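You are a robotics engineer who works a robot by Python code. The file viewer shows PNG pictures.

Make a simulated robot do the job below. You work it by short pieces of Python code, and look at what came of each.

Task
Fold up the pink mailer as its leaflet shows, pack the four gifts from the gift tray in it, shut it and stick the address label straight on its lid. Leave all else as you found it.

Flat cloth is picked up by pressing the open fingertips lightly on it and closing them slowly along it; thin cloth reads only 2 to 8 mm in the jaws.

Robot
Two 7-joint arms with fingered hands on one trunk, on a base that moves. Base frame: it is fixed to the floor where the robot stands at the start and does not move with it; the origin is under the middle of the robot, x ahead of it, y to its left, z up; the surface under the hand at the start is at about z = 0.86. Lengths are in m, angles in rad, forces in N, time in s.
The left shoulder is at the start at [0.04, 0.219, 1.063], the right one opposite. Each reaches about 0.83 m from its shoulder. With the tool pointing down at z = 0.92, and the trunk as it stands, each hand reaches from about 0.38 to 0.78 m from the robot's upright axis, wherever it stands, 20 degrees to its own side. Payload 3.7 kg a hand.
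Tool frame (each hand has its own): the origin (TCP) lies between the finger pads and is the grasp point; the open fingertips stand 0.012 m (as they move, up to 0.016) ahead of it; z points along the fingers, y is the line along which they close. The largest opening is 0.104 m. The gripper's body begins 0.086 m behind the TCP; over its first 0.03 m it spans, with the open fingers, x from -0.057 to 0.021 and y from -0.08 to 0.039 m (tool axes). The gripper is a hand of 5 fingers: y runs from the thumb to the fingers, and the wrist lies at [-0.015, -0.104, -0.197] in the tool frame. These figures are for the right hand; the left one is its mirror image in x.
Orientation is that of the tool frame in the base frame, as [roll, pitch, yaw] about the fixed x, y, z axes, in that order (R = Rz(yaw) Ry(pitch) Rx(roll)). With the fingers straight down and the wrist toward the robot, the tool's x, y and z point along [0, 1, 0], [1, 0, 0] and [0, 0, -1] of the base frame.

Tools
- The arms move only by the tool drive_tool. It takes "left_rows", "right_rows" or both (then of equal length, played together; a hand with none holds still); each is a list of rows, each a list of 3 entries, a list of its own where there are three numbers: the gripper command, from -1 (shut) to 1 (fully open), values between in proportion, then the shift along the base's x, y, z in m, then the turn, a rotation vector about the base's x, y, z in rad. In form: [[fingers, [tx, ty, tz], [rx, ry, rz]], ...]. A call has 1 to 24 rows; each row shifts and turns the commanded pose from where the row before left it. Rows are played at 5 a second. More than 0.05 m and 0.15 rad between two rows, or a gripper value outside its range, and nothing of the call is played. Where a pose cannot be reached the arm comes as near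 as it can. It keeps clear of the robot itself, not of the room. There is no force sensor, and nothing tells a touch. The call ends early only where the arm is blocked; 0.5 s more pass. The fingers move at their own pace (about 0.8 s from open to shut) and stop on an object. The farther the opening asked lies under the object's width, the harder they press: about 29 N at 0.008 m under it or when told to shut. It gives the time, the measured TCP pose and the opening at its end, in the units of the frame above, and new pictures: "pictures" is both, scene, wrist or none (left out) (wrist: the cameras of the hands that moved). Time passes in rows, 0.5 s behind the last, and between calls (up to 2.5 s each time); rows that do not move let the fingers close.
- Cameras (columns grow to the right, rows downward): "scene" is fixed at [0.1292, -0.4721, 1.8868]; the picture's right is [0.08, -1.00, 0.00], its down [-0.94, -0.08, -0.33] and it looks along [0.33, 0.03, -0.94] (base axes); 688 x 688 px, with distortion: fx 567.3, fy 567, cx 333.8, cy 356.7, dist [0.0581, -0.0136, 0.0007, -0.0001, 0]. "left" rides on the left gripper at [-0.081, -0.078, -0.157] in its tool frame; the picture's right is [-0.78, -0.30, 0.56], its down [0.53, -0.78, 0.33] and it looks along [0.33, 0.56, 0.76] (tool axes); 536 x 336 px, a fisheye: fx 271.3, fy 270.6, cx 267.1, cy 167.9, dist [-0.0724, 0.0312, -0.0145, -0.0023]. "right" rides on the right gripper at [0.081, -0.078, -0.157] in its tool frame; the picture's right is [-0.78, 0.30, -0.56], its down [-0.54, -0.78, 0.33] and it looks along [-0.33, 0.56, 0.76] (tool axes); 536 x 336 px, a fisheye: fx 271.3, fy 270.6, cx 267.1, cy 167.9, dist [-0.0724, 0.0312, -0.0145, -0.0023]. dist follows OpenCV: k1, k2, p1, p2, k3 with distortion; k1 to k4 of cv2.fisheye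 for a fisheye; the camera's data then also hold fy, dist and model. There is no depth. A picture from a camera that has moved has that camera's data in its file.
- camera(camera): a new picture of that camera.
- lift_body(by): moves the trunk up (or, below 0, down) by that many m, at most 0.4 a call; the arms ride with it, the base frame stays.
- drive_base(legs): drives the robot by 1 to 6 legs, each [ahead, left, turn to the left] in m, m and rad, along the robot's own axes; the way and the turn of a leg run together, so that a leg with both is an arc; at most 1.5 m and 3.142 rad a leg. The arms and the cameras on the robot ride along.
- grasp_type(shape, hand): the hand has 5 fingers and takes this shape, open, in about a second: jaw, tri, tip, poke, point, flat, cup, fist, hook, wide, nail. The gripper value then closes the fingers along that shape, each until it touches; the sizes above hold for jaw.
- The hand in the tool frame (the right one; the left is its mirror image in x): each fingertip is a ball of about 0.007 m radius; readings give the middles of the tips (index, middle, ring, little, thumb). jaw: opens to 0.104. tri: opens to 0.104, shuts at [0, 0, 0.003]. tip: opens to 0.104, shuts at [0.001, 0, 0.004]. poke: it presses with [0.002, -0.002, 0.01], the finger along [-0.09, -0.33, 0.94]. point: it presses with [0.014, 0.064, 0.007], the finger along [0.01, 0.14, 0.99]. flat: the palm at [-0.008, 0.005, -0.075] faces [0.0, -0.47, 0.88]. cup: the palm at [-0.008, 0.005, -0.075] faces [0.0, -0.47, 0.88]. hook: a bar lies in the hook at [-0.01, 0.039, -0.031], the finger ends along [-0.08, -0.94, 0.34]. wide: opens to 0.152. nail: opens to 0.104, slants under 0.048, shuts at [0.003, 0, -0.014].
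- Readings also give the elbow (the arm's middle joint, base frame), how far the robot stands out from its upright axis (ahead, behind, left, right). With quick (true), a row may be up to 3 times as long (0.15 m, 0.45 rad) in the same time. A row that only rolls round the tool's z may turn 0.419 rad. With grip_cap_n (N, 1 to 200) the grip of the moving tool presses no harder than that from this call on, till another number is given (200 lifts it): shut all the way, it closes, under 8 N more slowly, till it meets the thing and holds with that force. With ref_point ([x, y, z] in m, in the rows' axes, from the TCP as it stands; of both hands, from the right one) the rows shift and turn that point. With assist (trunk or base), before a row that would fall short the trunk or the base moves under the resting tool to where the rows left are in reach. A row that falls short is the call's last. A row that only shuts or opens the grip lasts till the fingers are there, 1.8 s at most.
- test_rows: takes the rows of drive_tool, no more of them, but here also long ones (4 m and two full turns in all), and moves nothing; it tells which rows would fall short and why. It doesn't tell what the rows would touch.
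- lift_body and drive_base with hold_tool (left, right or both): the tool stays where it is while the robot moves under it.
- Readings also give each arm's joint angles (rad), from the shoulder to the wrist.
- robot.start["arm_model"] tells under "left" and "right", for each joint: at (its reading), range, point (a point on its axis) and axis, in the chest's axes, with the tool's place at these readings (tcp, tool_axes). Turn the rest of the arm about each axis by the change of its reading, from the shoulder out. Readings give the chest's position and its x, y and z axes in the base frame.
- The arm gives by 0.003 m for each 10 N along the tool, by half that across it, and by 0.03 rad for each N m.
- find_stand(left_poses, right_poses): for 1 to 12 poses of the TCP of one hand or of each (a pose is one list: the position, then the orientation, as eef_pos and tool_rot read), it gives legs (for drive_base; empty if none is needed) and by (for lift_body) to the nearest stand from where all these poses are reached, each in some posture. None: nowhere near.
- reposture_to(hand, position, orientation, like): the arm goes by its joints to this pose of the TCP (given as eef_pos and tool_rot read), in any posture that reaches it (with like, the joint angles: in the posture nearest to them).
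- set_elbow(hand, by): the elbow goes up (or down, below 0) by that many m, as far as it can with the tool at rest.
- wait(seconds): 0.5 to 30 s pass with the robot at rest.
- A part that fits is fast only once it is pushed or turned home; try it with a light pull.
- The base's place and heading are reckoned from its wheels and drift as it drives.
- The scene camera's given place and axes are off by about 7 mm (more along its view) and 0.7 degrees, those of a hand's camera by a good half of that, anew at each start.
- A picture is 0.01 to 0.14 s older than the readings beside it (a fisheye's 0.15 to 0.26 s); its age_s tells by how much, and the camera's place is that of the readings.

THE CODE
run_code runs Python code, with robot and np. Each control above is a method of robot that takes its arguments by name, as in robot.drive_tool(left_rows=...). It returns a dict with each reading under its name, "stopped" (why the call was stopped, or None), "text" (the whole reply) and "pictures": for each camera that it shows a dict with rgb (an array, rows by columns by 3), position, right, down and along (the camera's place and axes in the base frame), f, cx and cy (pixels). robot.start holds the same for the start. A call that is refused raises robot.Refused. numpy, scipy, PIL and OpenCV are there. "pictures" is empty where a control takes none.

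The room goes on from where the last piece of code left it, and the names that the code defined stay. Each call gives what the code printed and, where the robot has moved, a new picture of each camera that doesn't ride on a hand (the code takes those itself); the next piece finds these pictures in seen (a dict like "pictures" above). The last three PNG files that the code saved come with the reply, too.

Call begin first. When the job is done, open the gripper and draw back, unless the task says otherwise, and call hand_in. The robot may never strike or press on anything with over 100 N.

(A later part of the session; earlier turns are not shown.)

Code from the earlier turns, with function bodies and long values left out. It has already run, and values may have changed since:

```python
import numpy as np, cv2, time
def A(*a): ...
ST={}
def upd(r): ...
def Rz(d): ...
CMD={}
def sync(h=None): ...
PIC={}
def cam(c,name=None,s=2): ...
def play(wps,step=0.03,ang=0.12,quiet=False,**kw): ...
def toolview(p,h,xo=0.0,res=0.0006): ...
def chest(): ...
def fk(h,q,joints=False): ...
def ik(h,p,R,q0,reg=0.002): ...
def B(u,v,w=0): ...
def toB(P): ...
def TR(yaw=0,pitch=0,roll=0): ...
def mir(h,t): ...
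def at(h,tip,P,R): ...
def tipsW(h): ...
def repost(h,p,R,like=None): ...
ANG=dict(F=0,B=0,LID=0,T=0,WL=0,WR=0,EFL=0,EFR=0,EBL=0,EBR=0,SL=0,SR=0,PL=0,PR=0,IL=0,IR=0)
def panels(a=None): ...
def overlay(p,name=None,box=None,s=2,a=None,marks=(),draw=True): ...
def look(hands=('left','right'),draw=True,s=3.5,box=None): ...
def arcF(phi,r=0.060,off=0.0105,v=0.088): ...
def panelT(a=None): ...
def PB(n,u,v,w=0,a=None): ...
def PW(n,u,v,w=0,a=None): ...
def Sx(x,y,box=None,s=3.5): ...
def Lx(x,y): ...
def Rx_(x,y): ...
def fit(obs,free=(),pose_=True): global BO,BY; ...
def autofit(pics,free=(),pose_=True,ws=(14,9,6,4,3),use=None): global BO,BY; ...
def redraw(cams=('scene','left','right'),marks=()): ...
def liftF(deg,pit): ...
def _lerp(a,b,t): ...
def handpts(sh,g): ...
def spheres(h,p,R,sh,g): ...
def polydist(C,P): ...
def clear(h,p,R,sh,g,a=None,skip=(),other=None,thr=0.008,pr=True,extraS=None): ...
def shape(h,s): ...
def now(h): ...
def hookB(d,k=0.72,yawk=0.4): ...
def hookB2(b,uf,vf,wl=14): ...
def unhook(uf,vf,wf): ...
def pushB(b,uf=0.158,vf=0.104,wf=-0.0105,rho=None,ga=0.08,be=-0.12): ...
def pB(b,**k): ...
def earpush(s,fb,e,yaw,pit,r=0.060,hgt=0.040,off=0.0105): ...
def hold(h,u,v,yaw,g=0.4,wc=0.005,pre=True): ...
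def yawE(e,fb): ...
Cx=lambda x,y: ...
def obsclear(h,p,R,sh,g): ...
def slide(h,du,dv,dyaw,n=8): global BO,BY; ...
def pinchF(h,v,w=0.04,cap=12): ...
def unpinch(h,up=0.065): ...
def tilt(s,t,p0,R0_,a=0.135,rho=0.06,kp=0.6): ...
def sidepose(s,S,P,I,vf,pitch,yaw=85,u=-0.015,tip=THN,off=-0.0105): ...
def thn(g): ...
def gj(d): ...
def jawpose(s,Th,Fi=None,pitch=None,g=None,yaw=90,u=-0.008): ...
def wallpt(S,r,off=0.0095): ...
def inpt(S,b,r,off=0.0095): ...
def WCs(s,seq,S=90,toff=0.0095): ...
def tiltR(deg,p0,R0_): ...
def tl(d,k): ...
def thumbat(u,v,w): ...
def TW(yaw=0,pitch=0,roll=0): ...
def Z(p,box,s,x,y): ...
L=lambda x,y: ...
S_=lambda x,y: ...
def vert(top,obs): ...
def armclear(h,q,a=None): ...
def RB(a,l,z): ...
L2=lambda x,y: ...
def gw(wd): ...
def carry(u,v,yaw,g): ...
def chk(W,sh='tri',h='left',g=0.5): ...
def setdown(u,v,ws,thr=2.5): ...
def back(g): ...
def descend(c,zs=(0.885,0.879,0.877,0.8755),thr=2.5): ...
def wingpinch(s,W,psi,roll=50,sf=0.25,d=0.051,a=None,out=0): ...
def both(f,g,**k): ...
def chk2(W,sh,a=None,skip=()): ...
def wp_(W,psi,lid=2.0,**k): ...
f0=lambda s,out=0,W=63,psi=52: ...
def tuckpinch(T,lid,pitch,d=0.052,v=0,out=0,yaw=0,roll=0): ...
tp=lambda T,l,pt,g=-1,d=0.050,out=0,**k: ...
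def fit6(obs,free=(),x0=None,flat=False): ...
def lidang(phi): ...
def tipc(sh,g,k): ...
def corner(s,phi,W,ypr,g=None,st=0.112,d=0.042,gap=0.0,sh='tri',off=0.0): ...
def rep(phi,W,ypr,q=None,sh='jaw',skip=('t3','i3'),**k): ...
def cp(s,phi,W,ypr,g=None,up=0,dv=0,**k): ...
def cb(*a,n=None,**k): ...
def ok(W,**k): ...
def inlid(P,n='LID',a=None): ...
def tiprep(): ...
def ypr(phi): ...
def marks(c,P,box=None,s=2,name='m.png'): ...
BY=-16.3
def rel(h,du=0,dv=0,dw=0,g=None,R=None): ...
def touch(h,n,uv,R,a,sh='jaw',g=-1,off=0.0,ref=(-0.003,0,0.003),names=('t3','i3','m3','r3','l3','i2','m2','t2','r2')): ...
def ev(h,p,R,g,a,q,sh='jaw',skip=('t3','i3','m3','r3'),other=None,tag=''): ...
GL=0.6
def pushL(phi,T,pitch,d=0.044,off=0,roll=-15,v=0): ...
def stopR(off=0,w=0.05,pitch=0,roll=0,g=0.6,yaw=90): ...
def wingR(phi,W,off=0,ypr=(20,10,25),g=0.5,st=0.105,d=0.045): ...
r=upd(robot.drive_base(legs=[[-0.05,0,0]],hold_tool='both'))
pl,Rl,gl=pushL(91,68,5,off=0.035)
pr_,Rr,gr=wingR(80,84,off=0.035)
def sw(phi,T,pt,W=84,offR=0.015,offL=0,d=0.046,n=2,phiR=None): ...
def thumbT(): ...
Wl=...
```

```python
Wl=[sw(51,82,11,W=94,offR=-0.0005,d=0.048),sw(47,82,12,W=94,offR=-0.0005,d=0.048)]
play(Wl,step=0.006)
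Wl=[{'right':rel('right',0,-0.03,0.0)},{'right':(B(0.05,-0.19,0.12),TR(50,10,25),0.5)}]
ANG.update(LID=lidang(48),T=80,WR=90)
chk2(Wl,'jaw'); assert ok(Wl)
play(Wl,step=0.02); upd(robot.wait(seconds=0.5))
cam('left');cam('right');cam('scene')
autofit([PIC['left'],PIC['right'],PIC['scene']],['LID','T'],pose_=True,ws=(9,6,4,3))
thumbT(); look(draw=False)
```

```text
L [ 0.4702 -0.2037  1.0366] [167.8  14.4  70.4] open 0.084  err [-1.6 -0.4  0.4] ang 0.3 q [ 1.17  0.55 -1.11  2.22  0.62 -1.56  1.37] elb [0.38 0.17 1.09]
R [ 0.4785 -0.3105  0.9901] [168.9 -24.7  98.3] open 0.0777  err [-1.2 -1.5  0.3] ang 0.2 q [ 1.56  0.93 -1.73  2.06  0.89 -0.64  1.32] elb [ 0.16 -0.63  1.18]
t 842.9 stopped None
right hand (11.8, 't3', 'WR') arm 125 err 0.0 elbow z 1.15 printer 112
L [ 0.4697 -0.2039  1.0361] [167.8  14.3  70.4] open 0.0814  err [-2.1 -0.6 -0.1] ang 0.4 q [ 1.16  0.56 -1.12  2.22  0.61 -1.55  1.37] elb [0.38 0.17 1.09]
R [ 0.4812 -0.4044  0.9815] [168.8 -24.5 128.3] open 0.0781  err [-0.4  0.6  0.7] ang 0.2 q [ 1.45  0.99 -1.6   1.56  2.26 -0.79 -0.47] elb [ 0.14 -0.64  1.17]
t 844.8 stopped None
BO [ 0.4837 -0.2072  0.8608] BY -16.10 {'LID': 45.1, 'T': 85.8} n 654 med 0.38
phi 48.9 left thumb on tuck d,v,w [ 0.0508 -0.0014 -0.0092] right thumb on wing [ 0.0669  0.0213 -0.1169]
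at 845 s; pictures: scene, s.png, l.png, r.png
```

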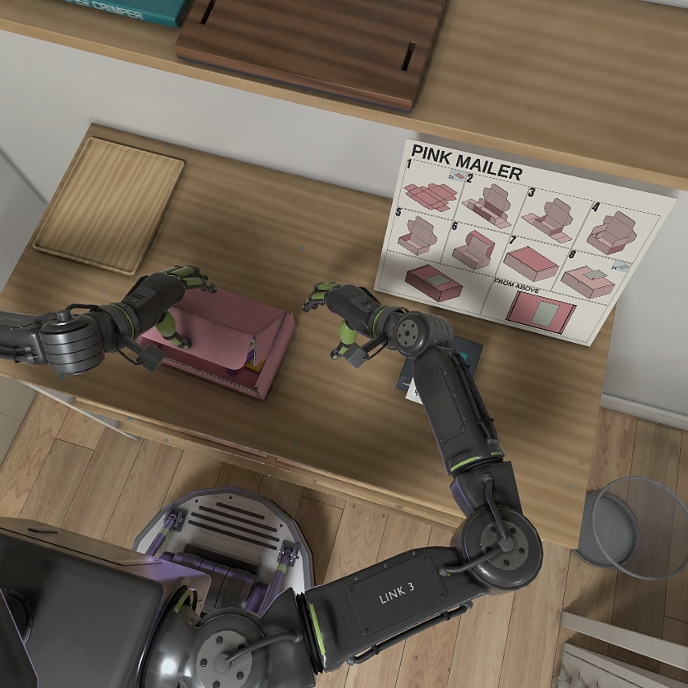

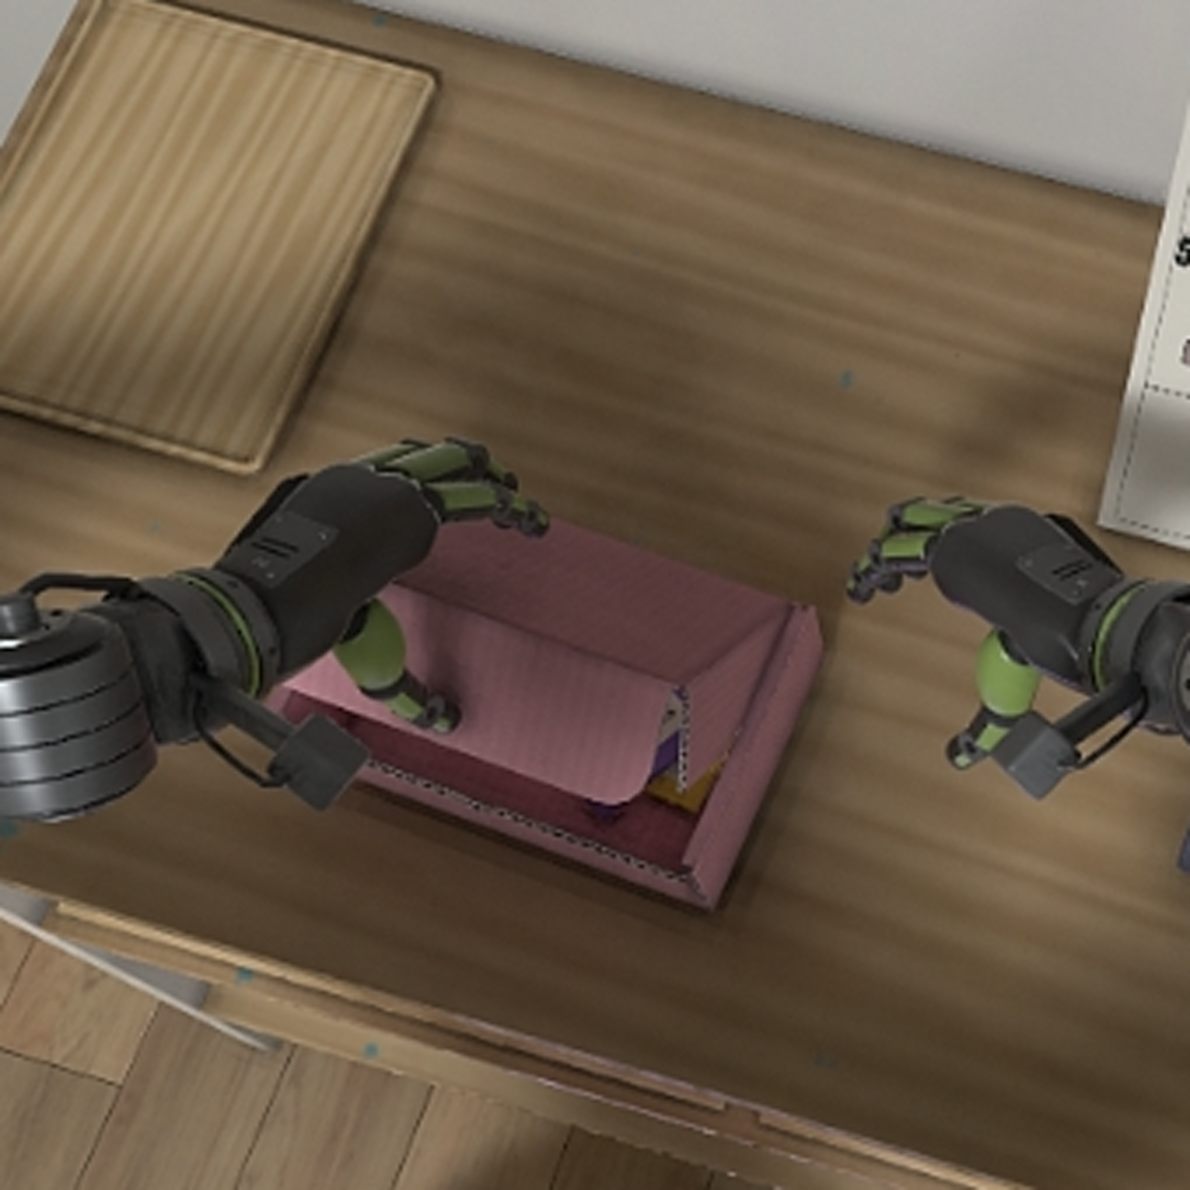

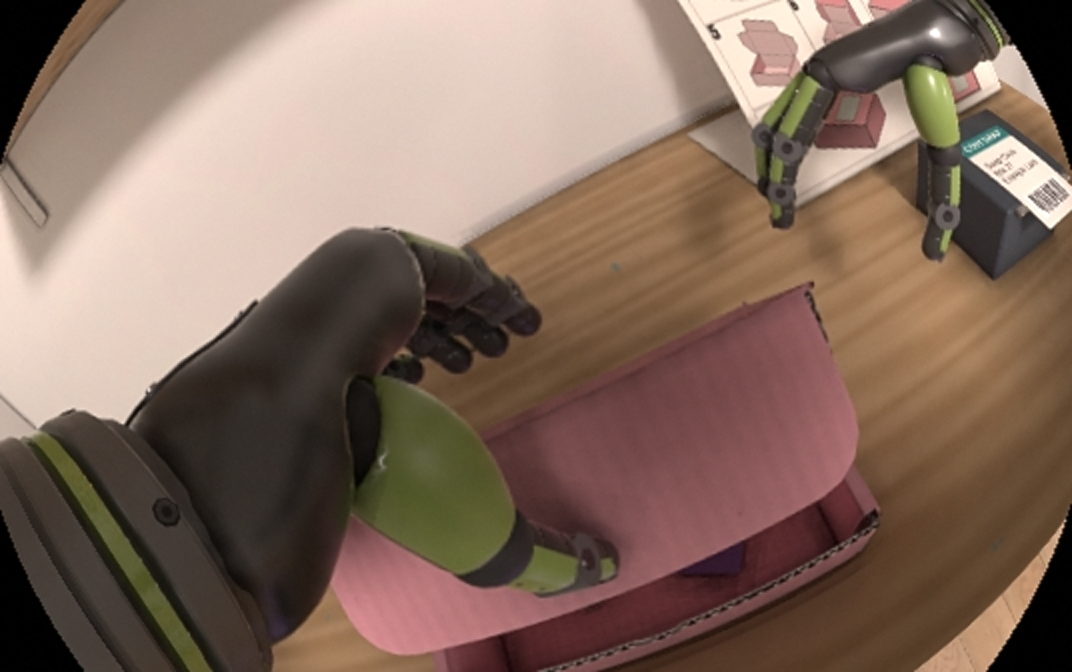

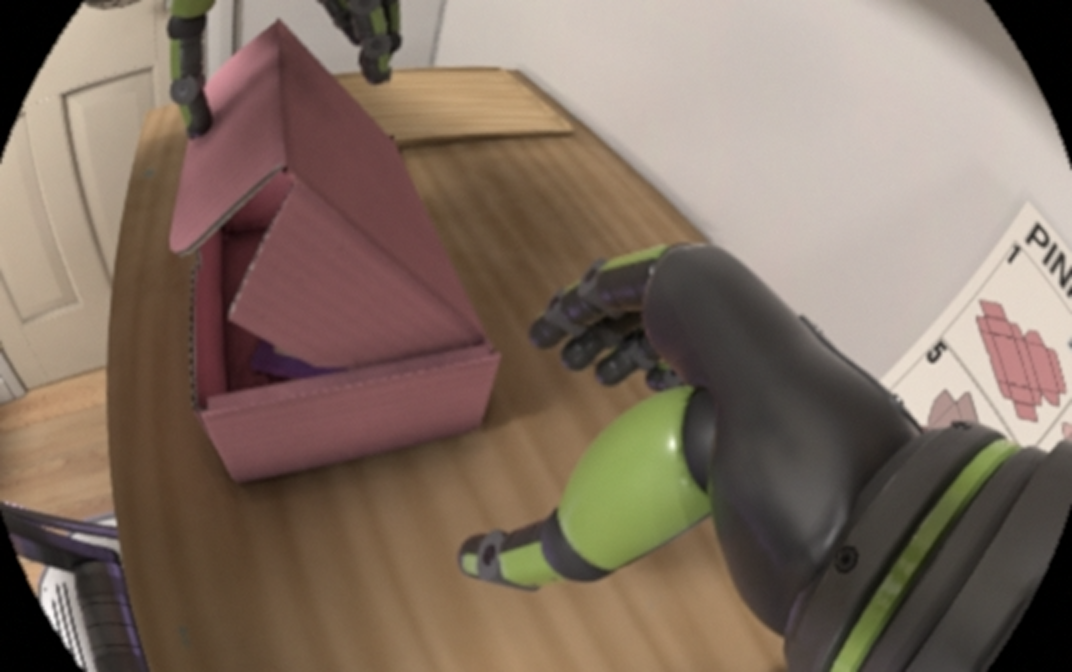

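```python
ph=180-ANG['B']-ANG['LID']
autofit([PIC['left'],PIC['right'],PIC['scene']],['LID','T','B','F'],pose_=True,ws=(4,3,3))
thumbT()
Ps=stopR(yaw=83,off=0.02); Ps0=stopR(yaw=83,off=0.0)
Wl=[{'right':(B(0.15,-0.15,0.12),TR(75,5,5),0.6)},{'right':(Ps[0]+Rz(BY)@A(0.012,-0.04,0.02),Ps[1],0.6)},{'right':Ps}]
chk2(Wl,'jaw'); print(ok(Wl+[{'right':Ps0}]))
clear('right',*Ps0[:2],'jaw',0.6,other=now('left'),thr=0.03)
look()
```

```text
BO [ 0.4868 -0.2082  0.8608] BY -16.16 {'LID': 42.1, 'T': 86.2, 'B': 88.9, 'F': 88.1} n 772 med 0.27
phi 49.0 left thumb on tuck d,v,w [ 0.0507 -0.0014 -0.009 ] right thumb on wing [ 0.0663  0.021  -0.1167]
right hand (21.7, 't2', 'B') arm 64 err 0.0 elbow z 1.16 printer 117
True
   [(1.7, 't2', 'B'), (2.1, 't2', 'LID'), (2.2, 't3', 'B'), (2.6, 't3', 'LID'), (7.2, 'i2', 'B'), (7.2, 'i2', 'LID'), (9.1, 'i3', 'B')]
at 845 s; pictures: scene, s.png, l.png, r.png
```

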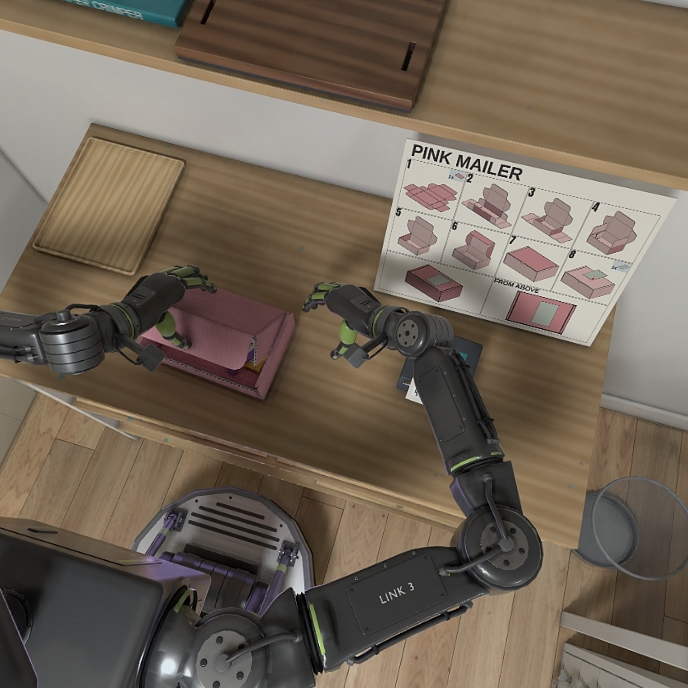

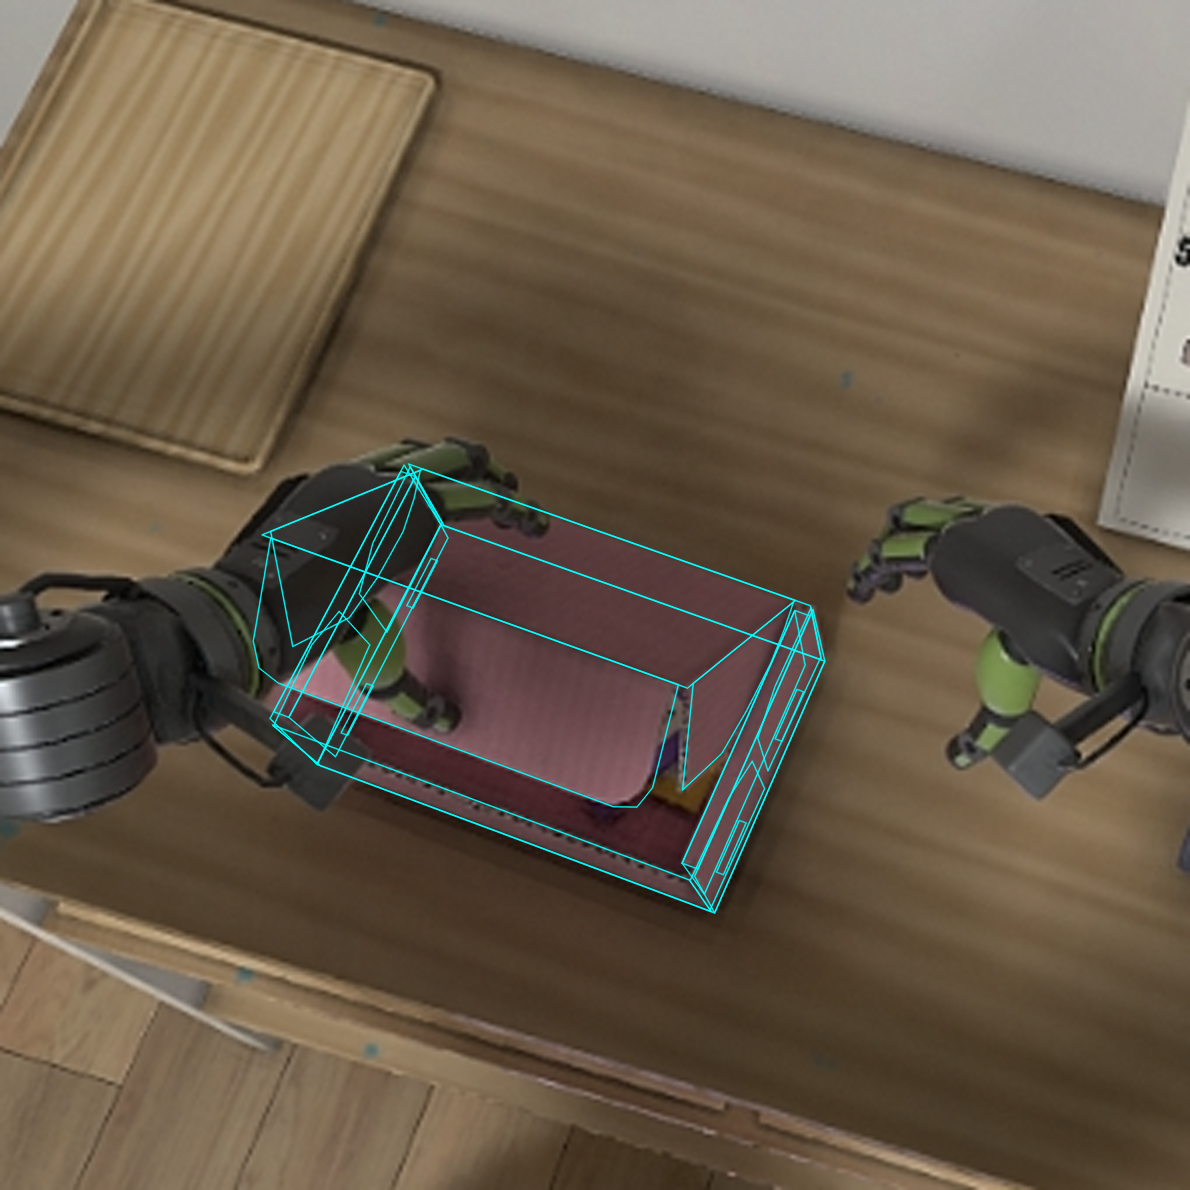

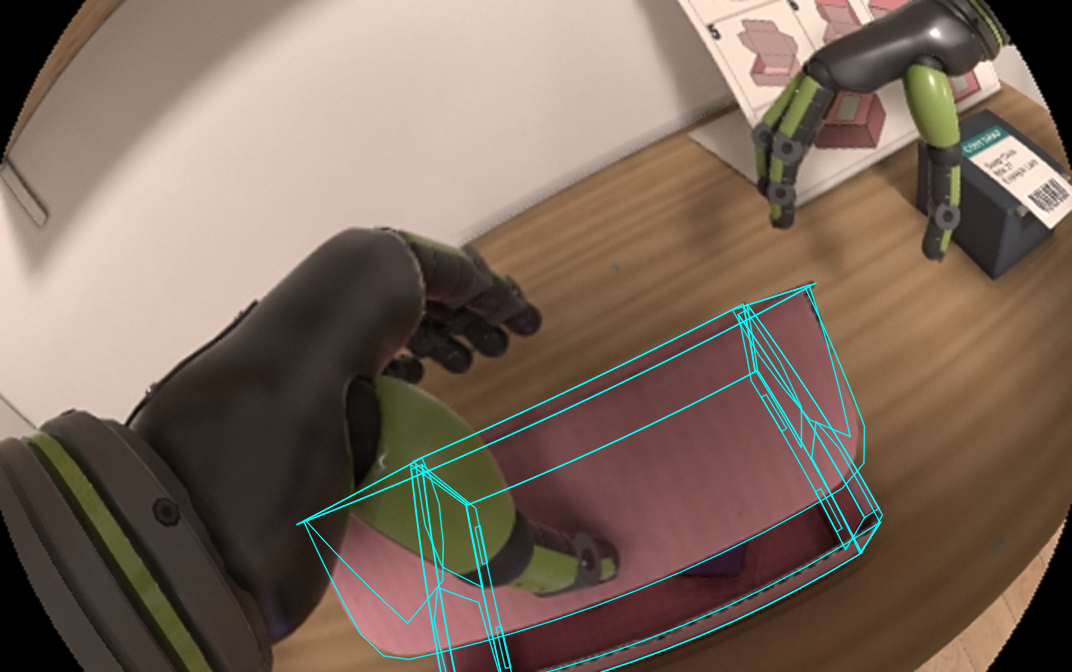

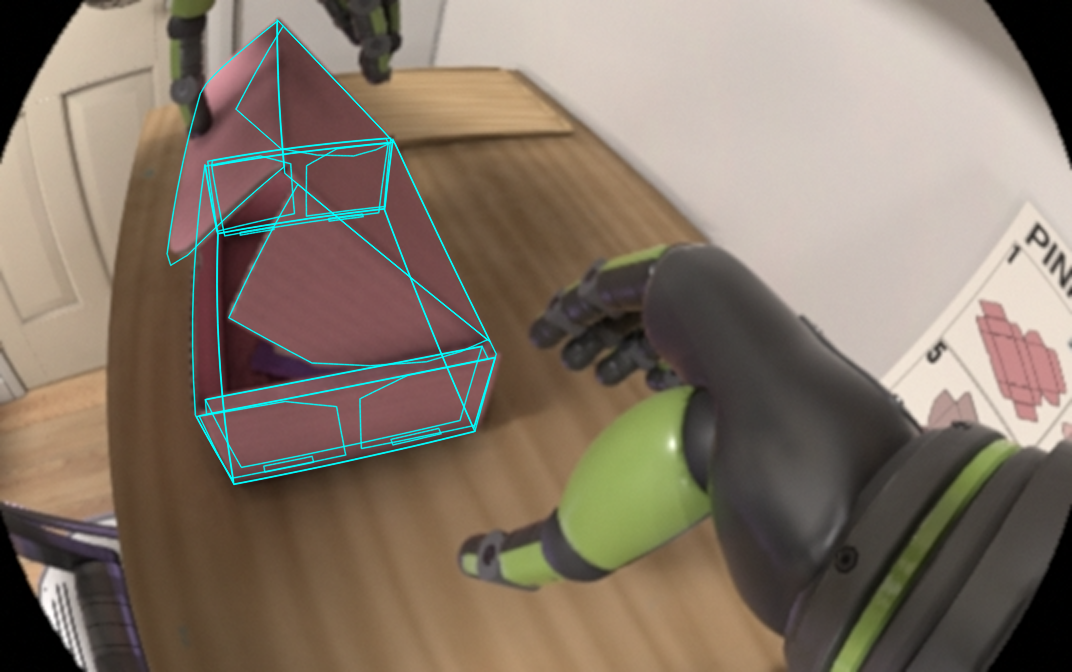

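```python
for roll,yaw in((12,84),(9,84)):
    Ps0=stopR(yaw=yaw,roll=roll,w=0.016,g=0.5,pitch=0); Ps=(Ps0[0]+Rz(BY)@A(0.015,0,0.006),Ps0[1],0.5)
    Wl=[{'right':(B(0.14,-0.15,0.12),TR(75,5,10),0.5)},{'right':(Ps[0]+Rz(BY)@A(0.01,-0.04,0.05),Ps[1],0.5)},{'right':Ps},{'right':Ps0}]
    chk2(Wl[:3],'jaw'); print(ok(Wl),np.round(toB(Ps0[0]),4), np.round(ik('right',Ps0[0],Ps0[1],ST['right_joint angles'])[0],2))
    clear('right',*Ps0[:2],'jaw',0.5,other=now('left'),thr=0.03)
```

```text
right hand (13.0, 'm3', 'table') arm 41 err 0.0 elbow z 1.13 printer 118
True [ 0.0923 -0.0001  0.0187] [ 1.37  0.11 -1.64  0.64  2.2  -1.12 -1.  ]
   [(0.5, 't3', 'B'), (1.8, 't2', 'B'), (4.1, 'i3', 'B'), (4.9, 't1', 'B'), (4.9, 't1', 'LID'), (5.1, 'i2', 'B'), (6.5, 'i1', 'B')]
right hand (13.5, 'm3', 'table') arm 46 err 0.0 elbow z 1.14 printer 118
True [ 0.0921 -0.      0.0187] [ 1.38  0.15 -1.66  0.75  2.16 -1.04 -0.96]
   [(0.5, 't3', 'B'), (0.8, 't2', 'B'), (2.0, 't1', 'B'), (2.0, 't1', 'LID'), (4.1, 'i3', 'B'), (4.4, 'i2', 'B'), (4.6, 'i1', 'B')]
at 845 s; pictures: scene
```

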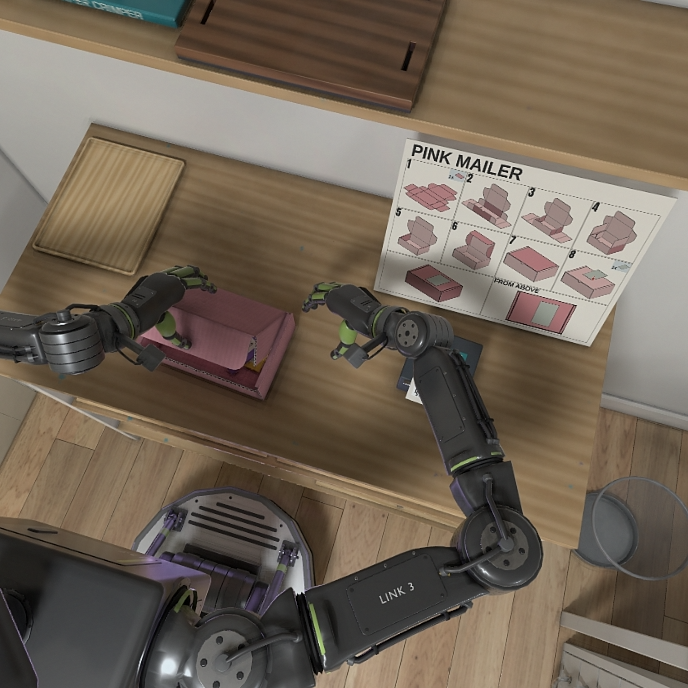

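```python
Ps0=stopR(yaw=86.3,roll=13,w=0.017,g=0.5,pitch=0); Ps=(Ps0[0]+Rz(BY)@A(0.012,0,0.004),Ps0[1],0.5)
Wl=[{'right':(B(0.115,-0.13,0.125),TR(72,5,10),0.5)},{'right':(Ps[0]+Rz(BY)@A(0.01,-0.04,0.05),Ps[1],0.5)},{'right':Ps},{'right':Ps0,'step':0.005}]
chk2(Wl[:3],'jaw'); assert ok(Wl)
play(Wl,step=0.02); upd(robot.wait(seconds=0.5))
print(np.round(toB(tipsW('right')),4))
cam('left');cam('right');cam('scene')
autofit([PIC['left'],PIC['right'],PIC['scene']],['LID','T','B'],pose_=True,ws=(6,4,3))
thumbT(); look()
```

```text
right hand (11.8, 'm3', 'table') arm 34 err 0.0 elbow z 1.13 printer 122
L [ 0.4695 -0.2028  1.0358] [167.8  14.4  70.4] open 0.0827  err [-2.3  0.5 -0.4] ang 0.3 q [ 1.16  0.55 -1.11  2.22  0.61 -1.56  1.37] elb [0.38 0.17 1.09]
R [ 0.5744 -0.2334  0.8796] [179.9 -13.1 160.1] open 0.0781  err [ 0.7  0.  -0.9] ang 0.2 q [ 1.38  0.09 -1.64  0.61  2.21 -1.17 -1.03] elb [ 0.31 -0.43  1.13]
t 850.0 stopped None
[[ 0.0875  0.0473  0.0164]
 [ 0.1038  0.0456  0.0132]
 [ 0.1204  0.0446  0.0131]
 [ 0.1393  0.0439  0.023 ]
 [ 0.0876 -0.0465  0.0154]]
BO [ 0.4866 -0.2076  0.8608] BY -16.24 {'LID': 42.6, 'T': 87.9, 'B': 89.0} n 411 med 0.25
phi 48.4 left thumb on tuck d,v,w [ 0.0494 -0.0013 -0.0107] right thumb on wing [-0.0496  0.0309  0.0606]
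at 850 s; pictures: scene, s.png, l.png, r.png
```

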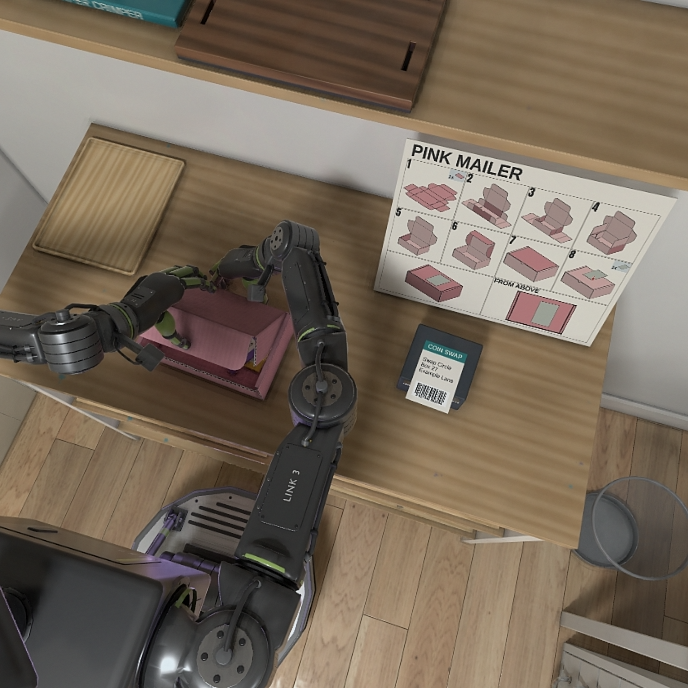

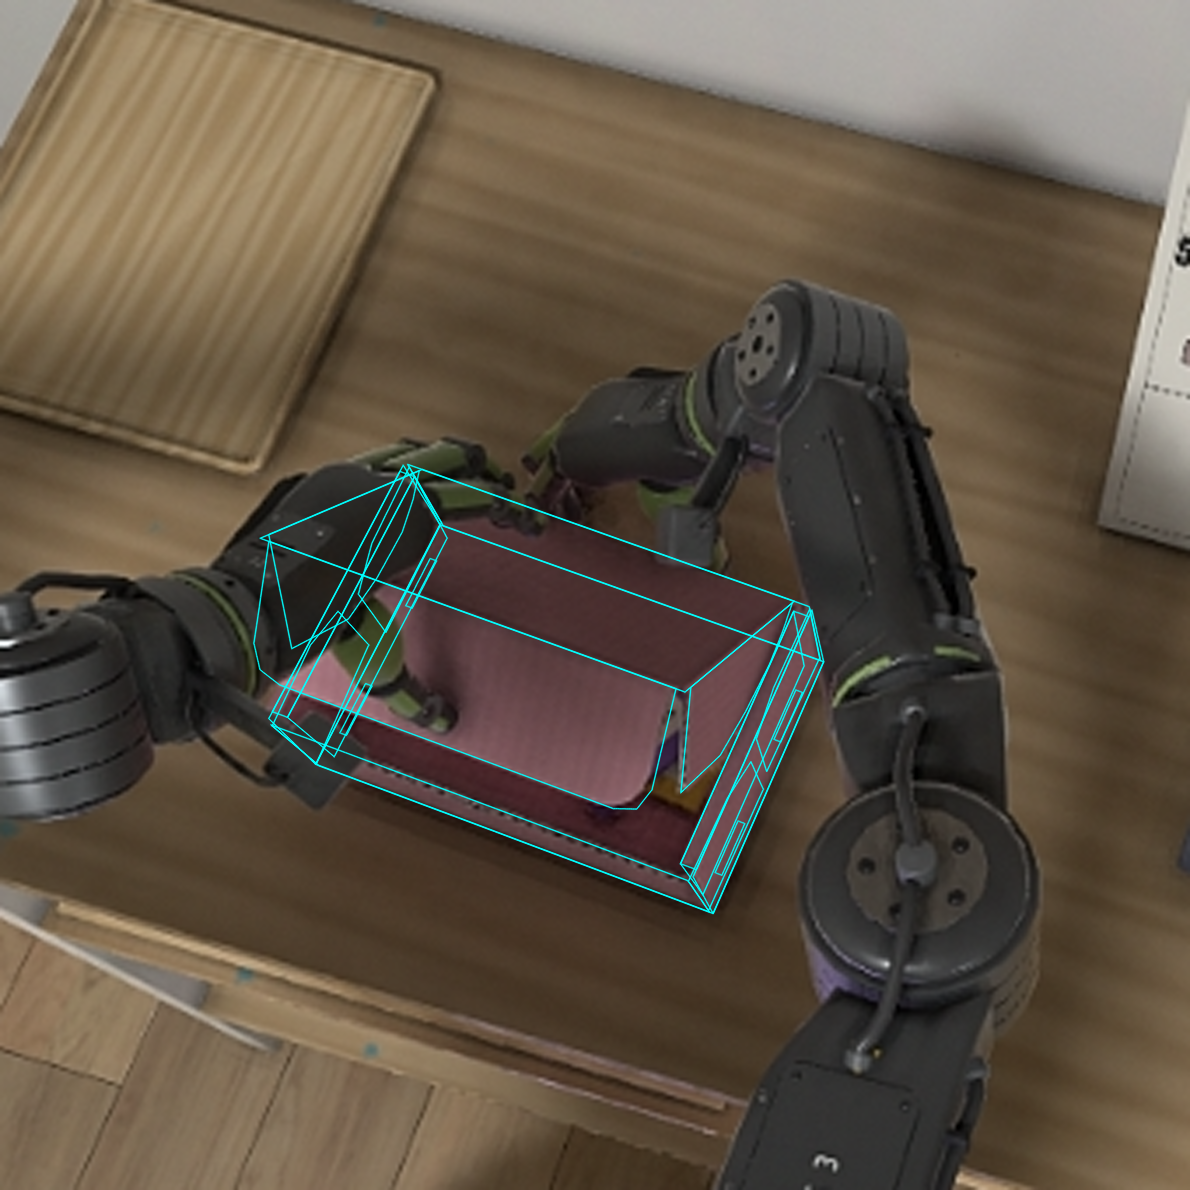

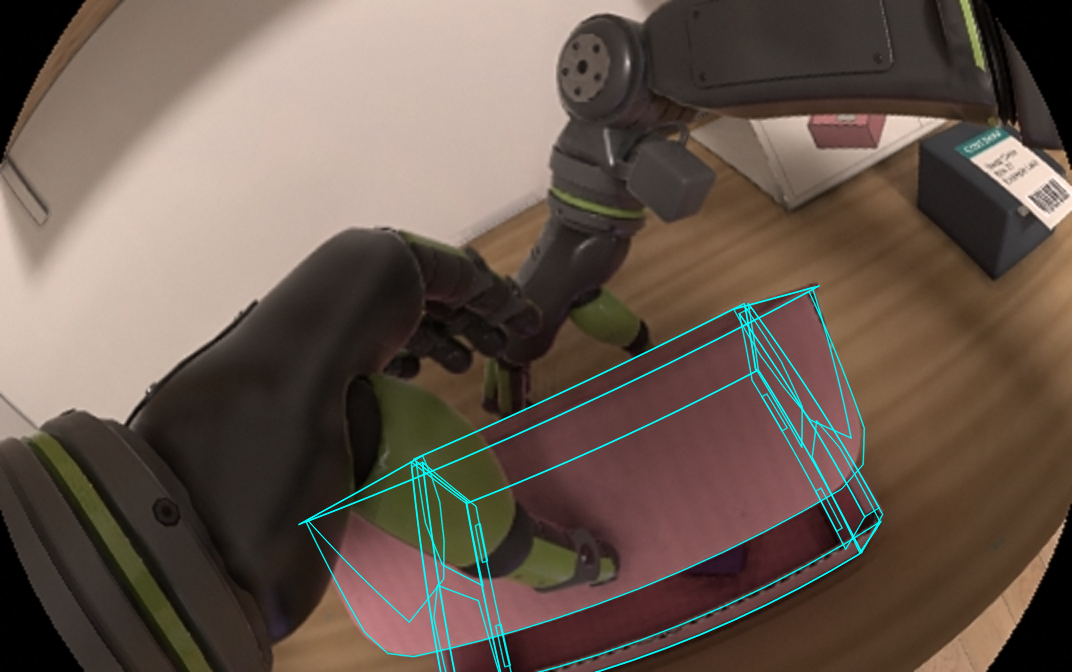

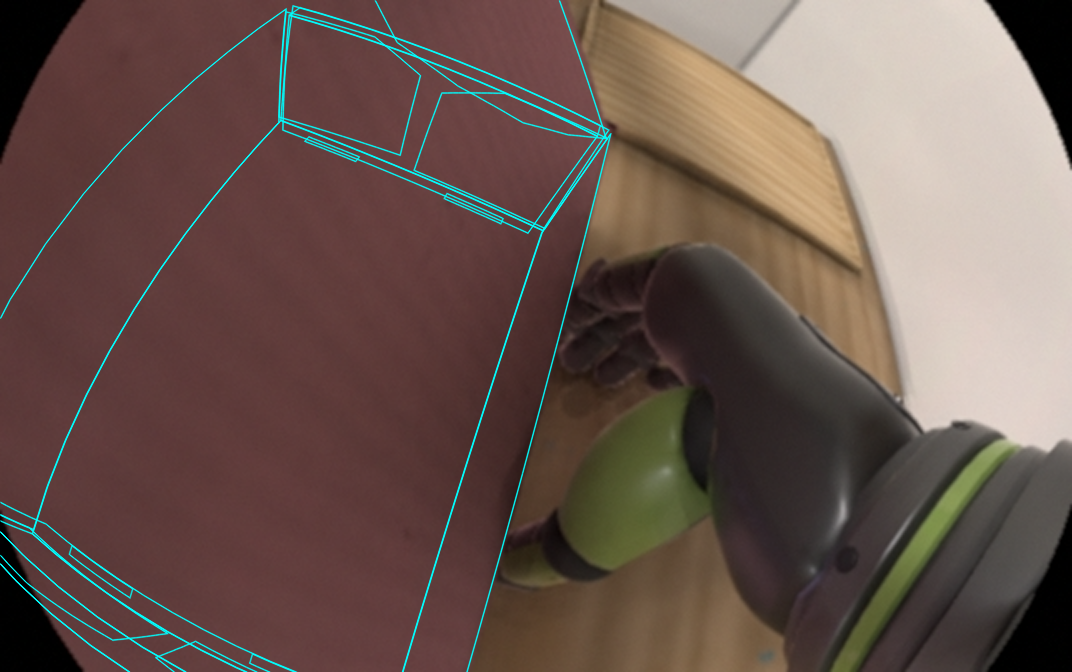

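```python
ANG.update(B=88.5); ANG['LID']=lidang(48.4)
p,R,g=pushL(48.4,88,12,d=0.049); print(np.round((p-CMD['left'][0])*1000,1))
Wl=[{'left':pushL(phi,T,pt,d=0.048),'n':2} for phi,T,pt in[(44,90,13),(39,93,15),(34,97,17),(30,100,18)]]
assert ok(Wl)
play(Wl,step=0.006); upd(robot.wait(seconds=0.5))
ANG.update(LID=lidang(30),T=98)
cam('left');cam('right');cam('scene')
autofit([PIC['left'],PIC['right'],PIC['scene']],['LID','T','B'],pose_=True,ws=(9,6,4,3))
thumbT(); print('tuck end outer',np.round(PB('T',0.368,0,-0.003),4),'wall top inner',np.round(PB('F',-0.1486,0,0),4)); look(draw=False)
```

```text
[-0.7  0.8 -1.5]
L [ 0.4562 -0.1978  0.986 ] [161.5  14.3  69.1] open 0.0837  err [-2.   0.9  1.5] ang 0.1 q [ 1.    0.6  -1.23  2.31  0.3  -1.47  1.44] elb [0.36 0.19 1.05]
R [ 0.5737 -0.2334  0.8815] [179.9 -13.1 160.1] open 0.0773  err [-0.  0.  1.] ang 0.2 q [ 1.38  0.09 -1.64  0.61  2.21 -1.17 -1.03] elb [ 0.32 -0.43  1.13]
t 853.1 stopped None
BO [ 0.4886 -0.2082  0.8608] BY -16.62 {'LID': 62.4, 'T': 93.4, 'B': 88.4} n 435 med 0.35
phi 29.2 left thumb on tuck d,v,w [ 0.0488 -0.0015 -0.0087] right thumb on wing [-0.0329  0.0453  0.061 ]
tuck end outer [-0.0842  0.      0.0862] wall top inner [-0.0794  0.      0.0716]
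at 854 s; pictures: scene, s.png, l.png, r.png
```

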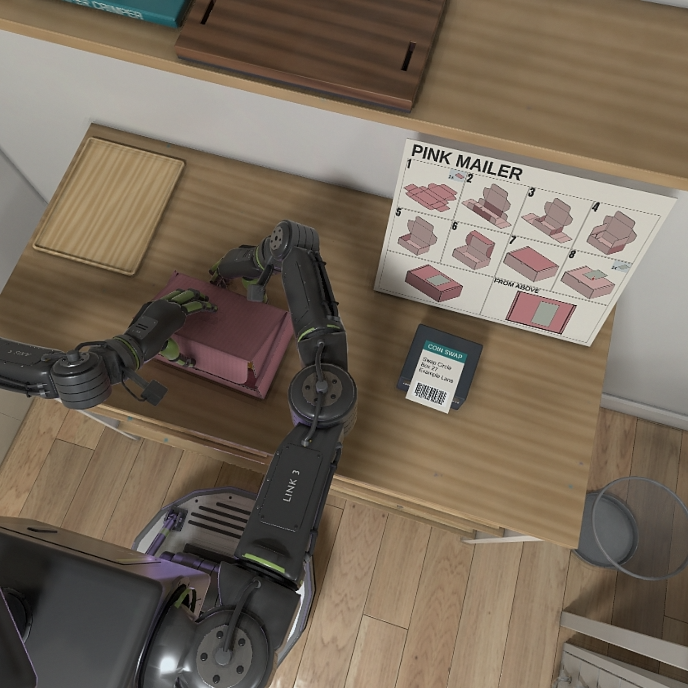

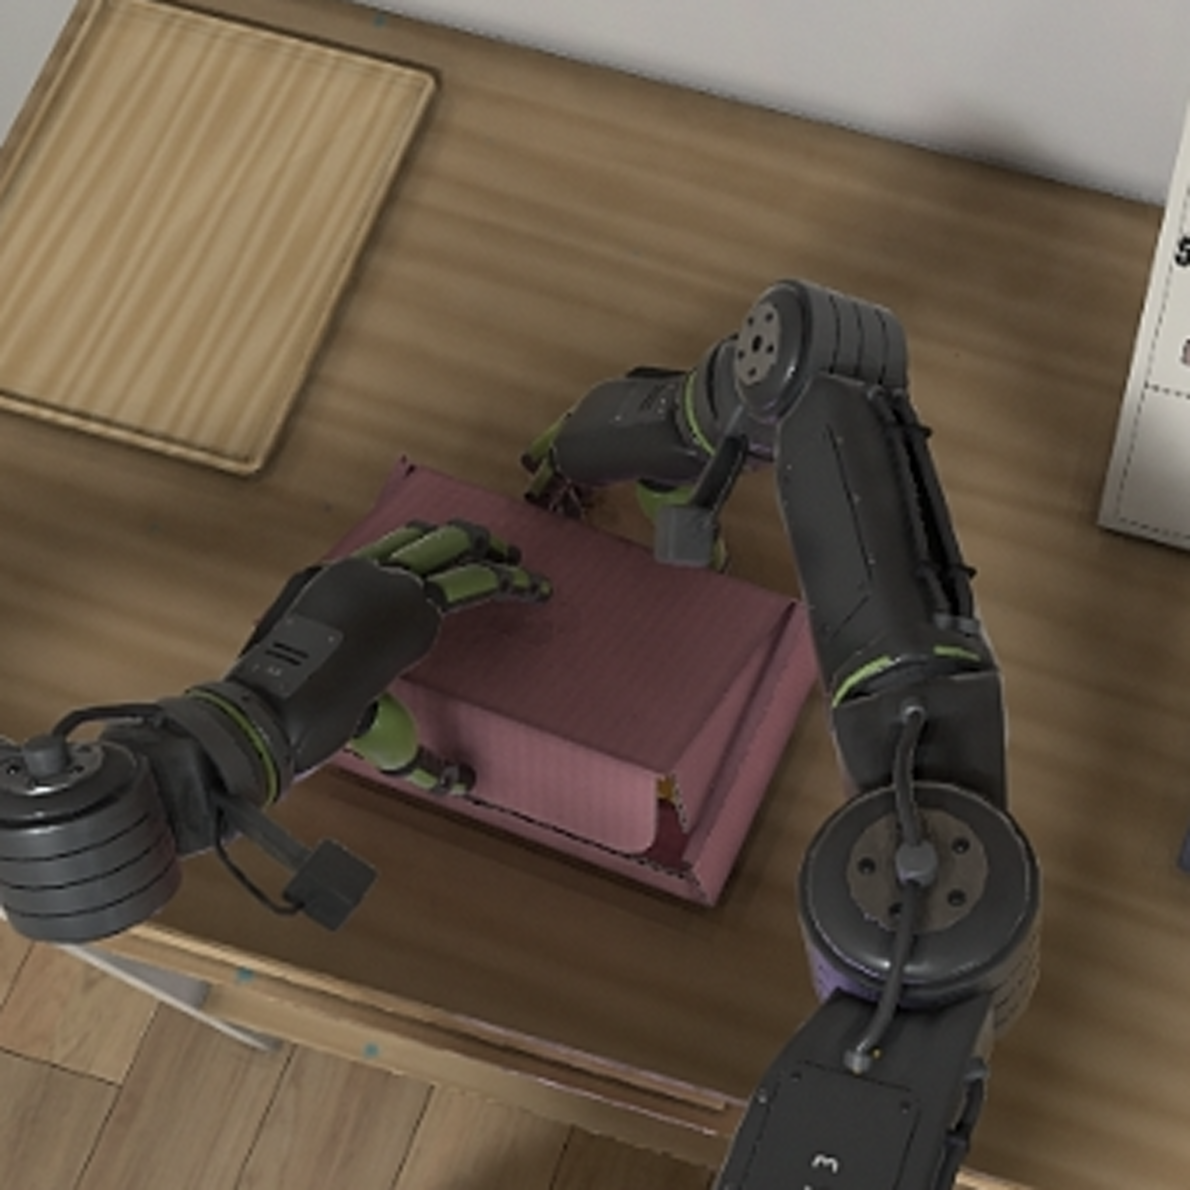

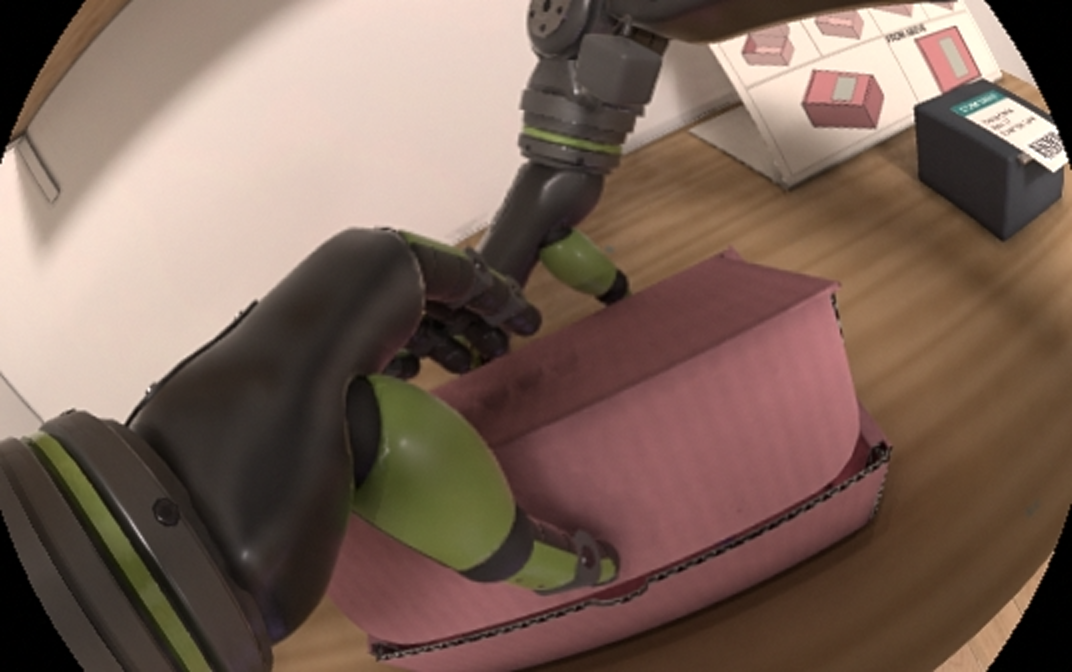

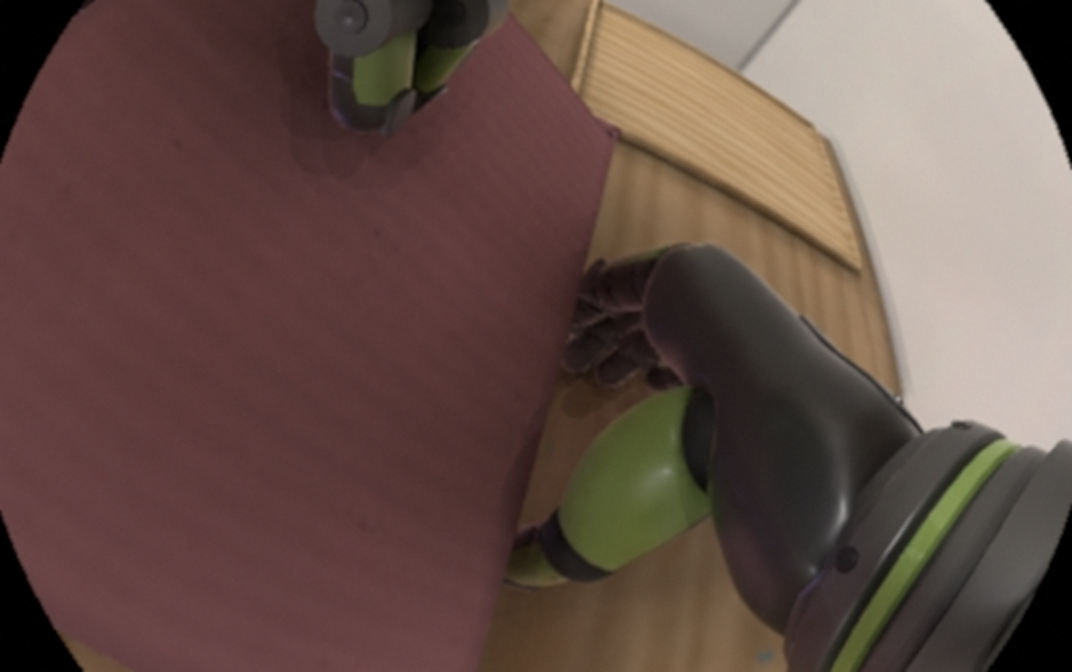

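```python
def endpos(phi,T): return PB('T',0.368,0,-0.003,{'LID':lidang(phi),'T':T})
for c in[(26.5,99),(26.5,100),(25,99),(24,100),(22,100),(21,99)]: print(c,np.round(endpos(*c),4))
cur=pushL(29.2,93.4,18,d=0.0488); OFF=CMD['left'][0]-cur[0]; print('offset',np.round(Rz(-BY)@OFF*1000,1))
def pl(phi,T,pt,n=2):
    p,R,g=pushL(phi,T,pt,d=0.0485); return {'left':(p+OFF,R,g),'n':n}
Wl=[pl(28.5,97,19),pl(26.7,100,20)]
clear('left',*Wl[-1]['left'][:2],'jaw',GL,{'LID':lidang(26.7),'T':100},thr=0.02)
assert ok(Wl)
play(Wl,step=0.004); upd(robot.wait(seconds=0.5))
ANG.update(LID=lidang(26.7),T=99)
cam('left');cam('right');cam('scene')
autofit([PIC['left'],PIC['right'],PIC['scene']],['LID','T','B'],pose_=True,ws=(6,4,3))
thumbT(); print('tuck end outer',np.round(PB('T',0.368,0,-0.003),4),'wall top inner',np.round(PB('F',-0.1486,0,0),4)); look(hands=('left',))
marks('left',[PW('F',-0.1486,v_,0) for v_ in(-0.1,-0.06,0.06,0.1)],(160,180,460,336),4,'r.png')
```

```text
(26.5, 99) [-0.0785  0.      0.076 ]
(26.5, 100) [-0.0774  0.      0.0756]
(25, 99) [-0.0785  0.      0.0718]
(24, 100) [-0.0774  0.      0.0687]
(22, 100) [-0.0771  0.      0.0633]
(21, 99) [-0.0781  0.      0.0608]
offset [ 3.2 -0.2 -0.2]
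   [(-2.7, 't3', 'T'), (5.4, 't2', 'T'), (11.4, 'm3', 'LID'), (11.9, 'r3', 'LID'), (14.4, 'i3', 'LID'), (16.3, 't1', 'LID'), (16.3, 't1', 'T')]
L [ 0.4595 -0.1992  0.9772] [159.7  14.   68.4] open 0.0832  err [-1.6  0.4  0.8] ang 0.4 q [ 0.98  0.62 -1.26  2.3   0.22 -1.42  1.44] elb [0.35 0.19 1.05]
R [ 0.5741 -0.2336  0.8813] [179.9 -13.1 160.1] open 0.0773  err [ 0.4 -0.2  0.8] ang 0.2 q [ 1.37  0.09 -1.64  0.6   2.21 -1.17 -1.03] elb [ 0.31 -0.43  1.14]
t 854.9 stopped None
BO [ 0.4894 -0.2081  0.8608] BY -16.72 {'LID': 64.7, 'T': 98.3, 'B': 88.8} n 437 med 0.40
phi 26.5 left thumb on tuck d,v,w [ 0.0483 -0.0014 -0.0074] right thumb on wing [-0.031   0.0468  0.0607]
tuck end outer [-0.0798  0.      0.0763] wall top inner [-0.0794  0.      0.0716]
at 855 s; pictures: scene, s.png, l.png, r.png
```

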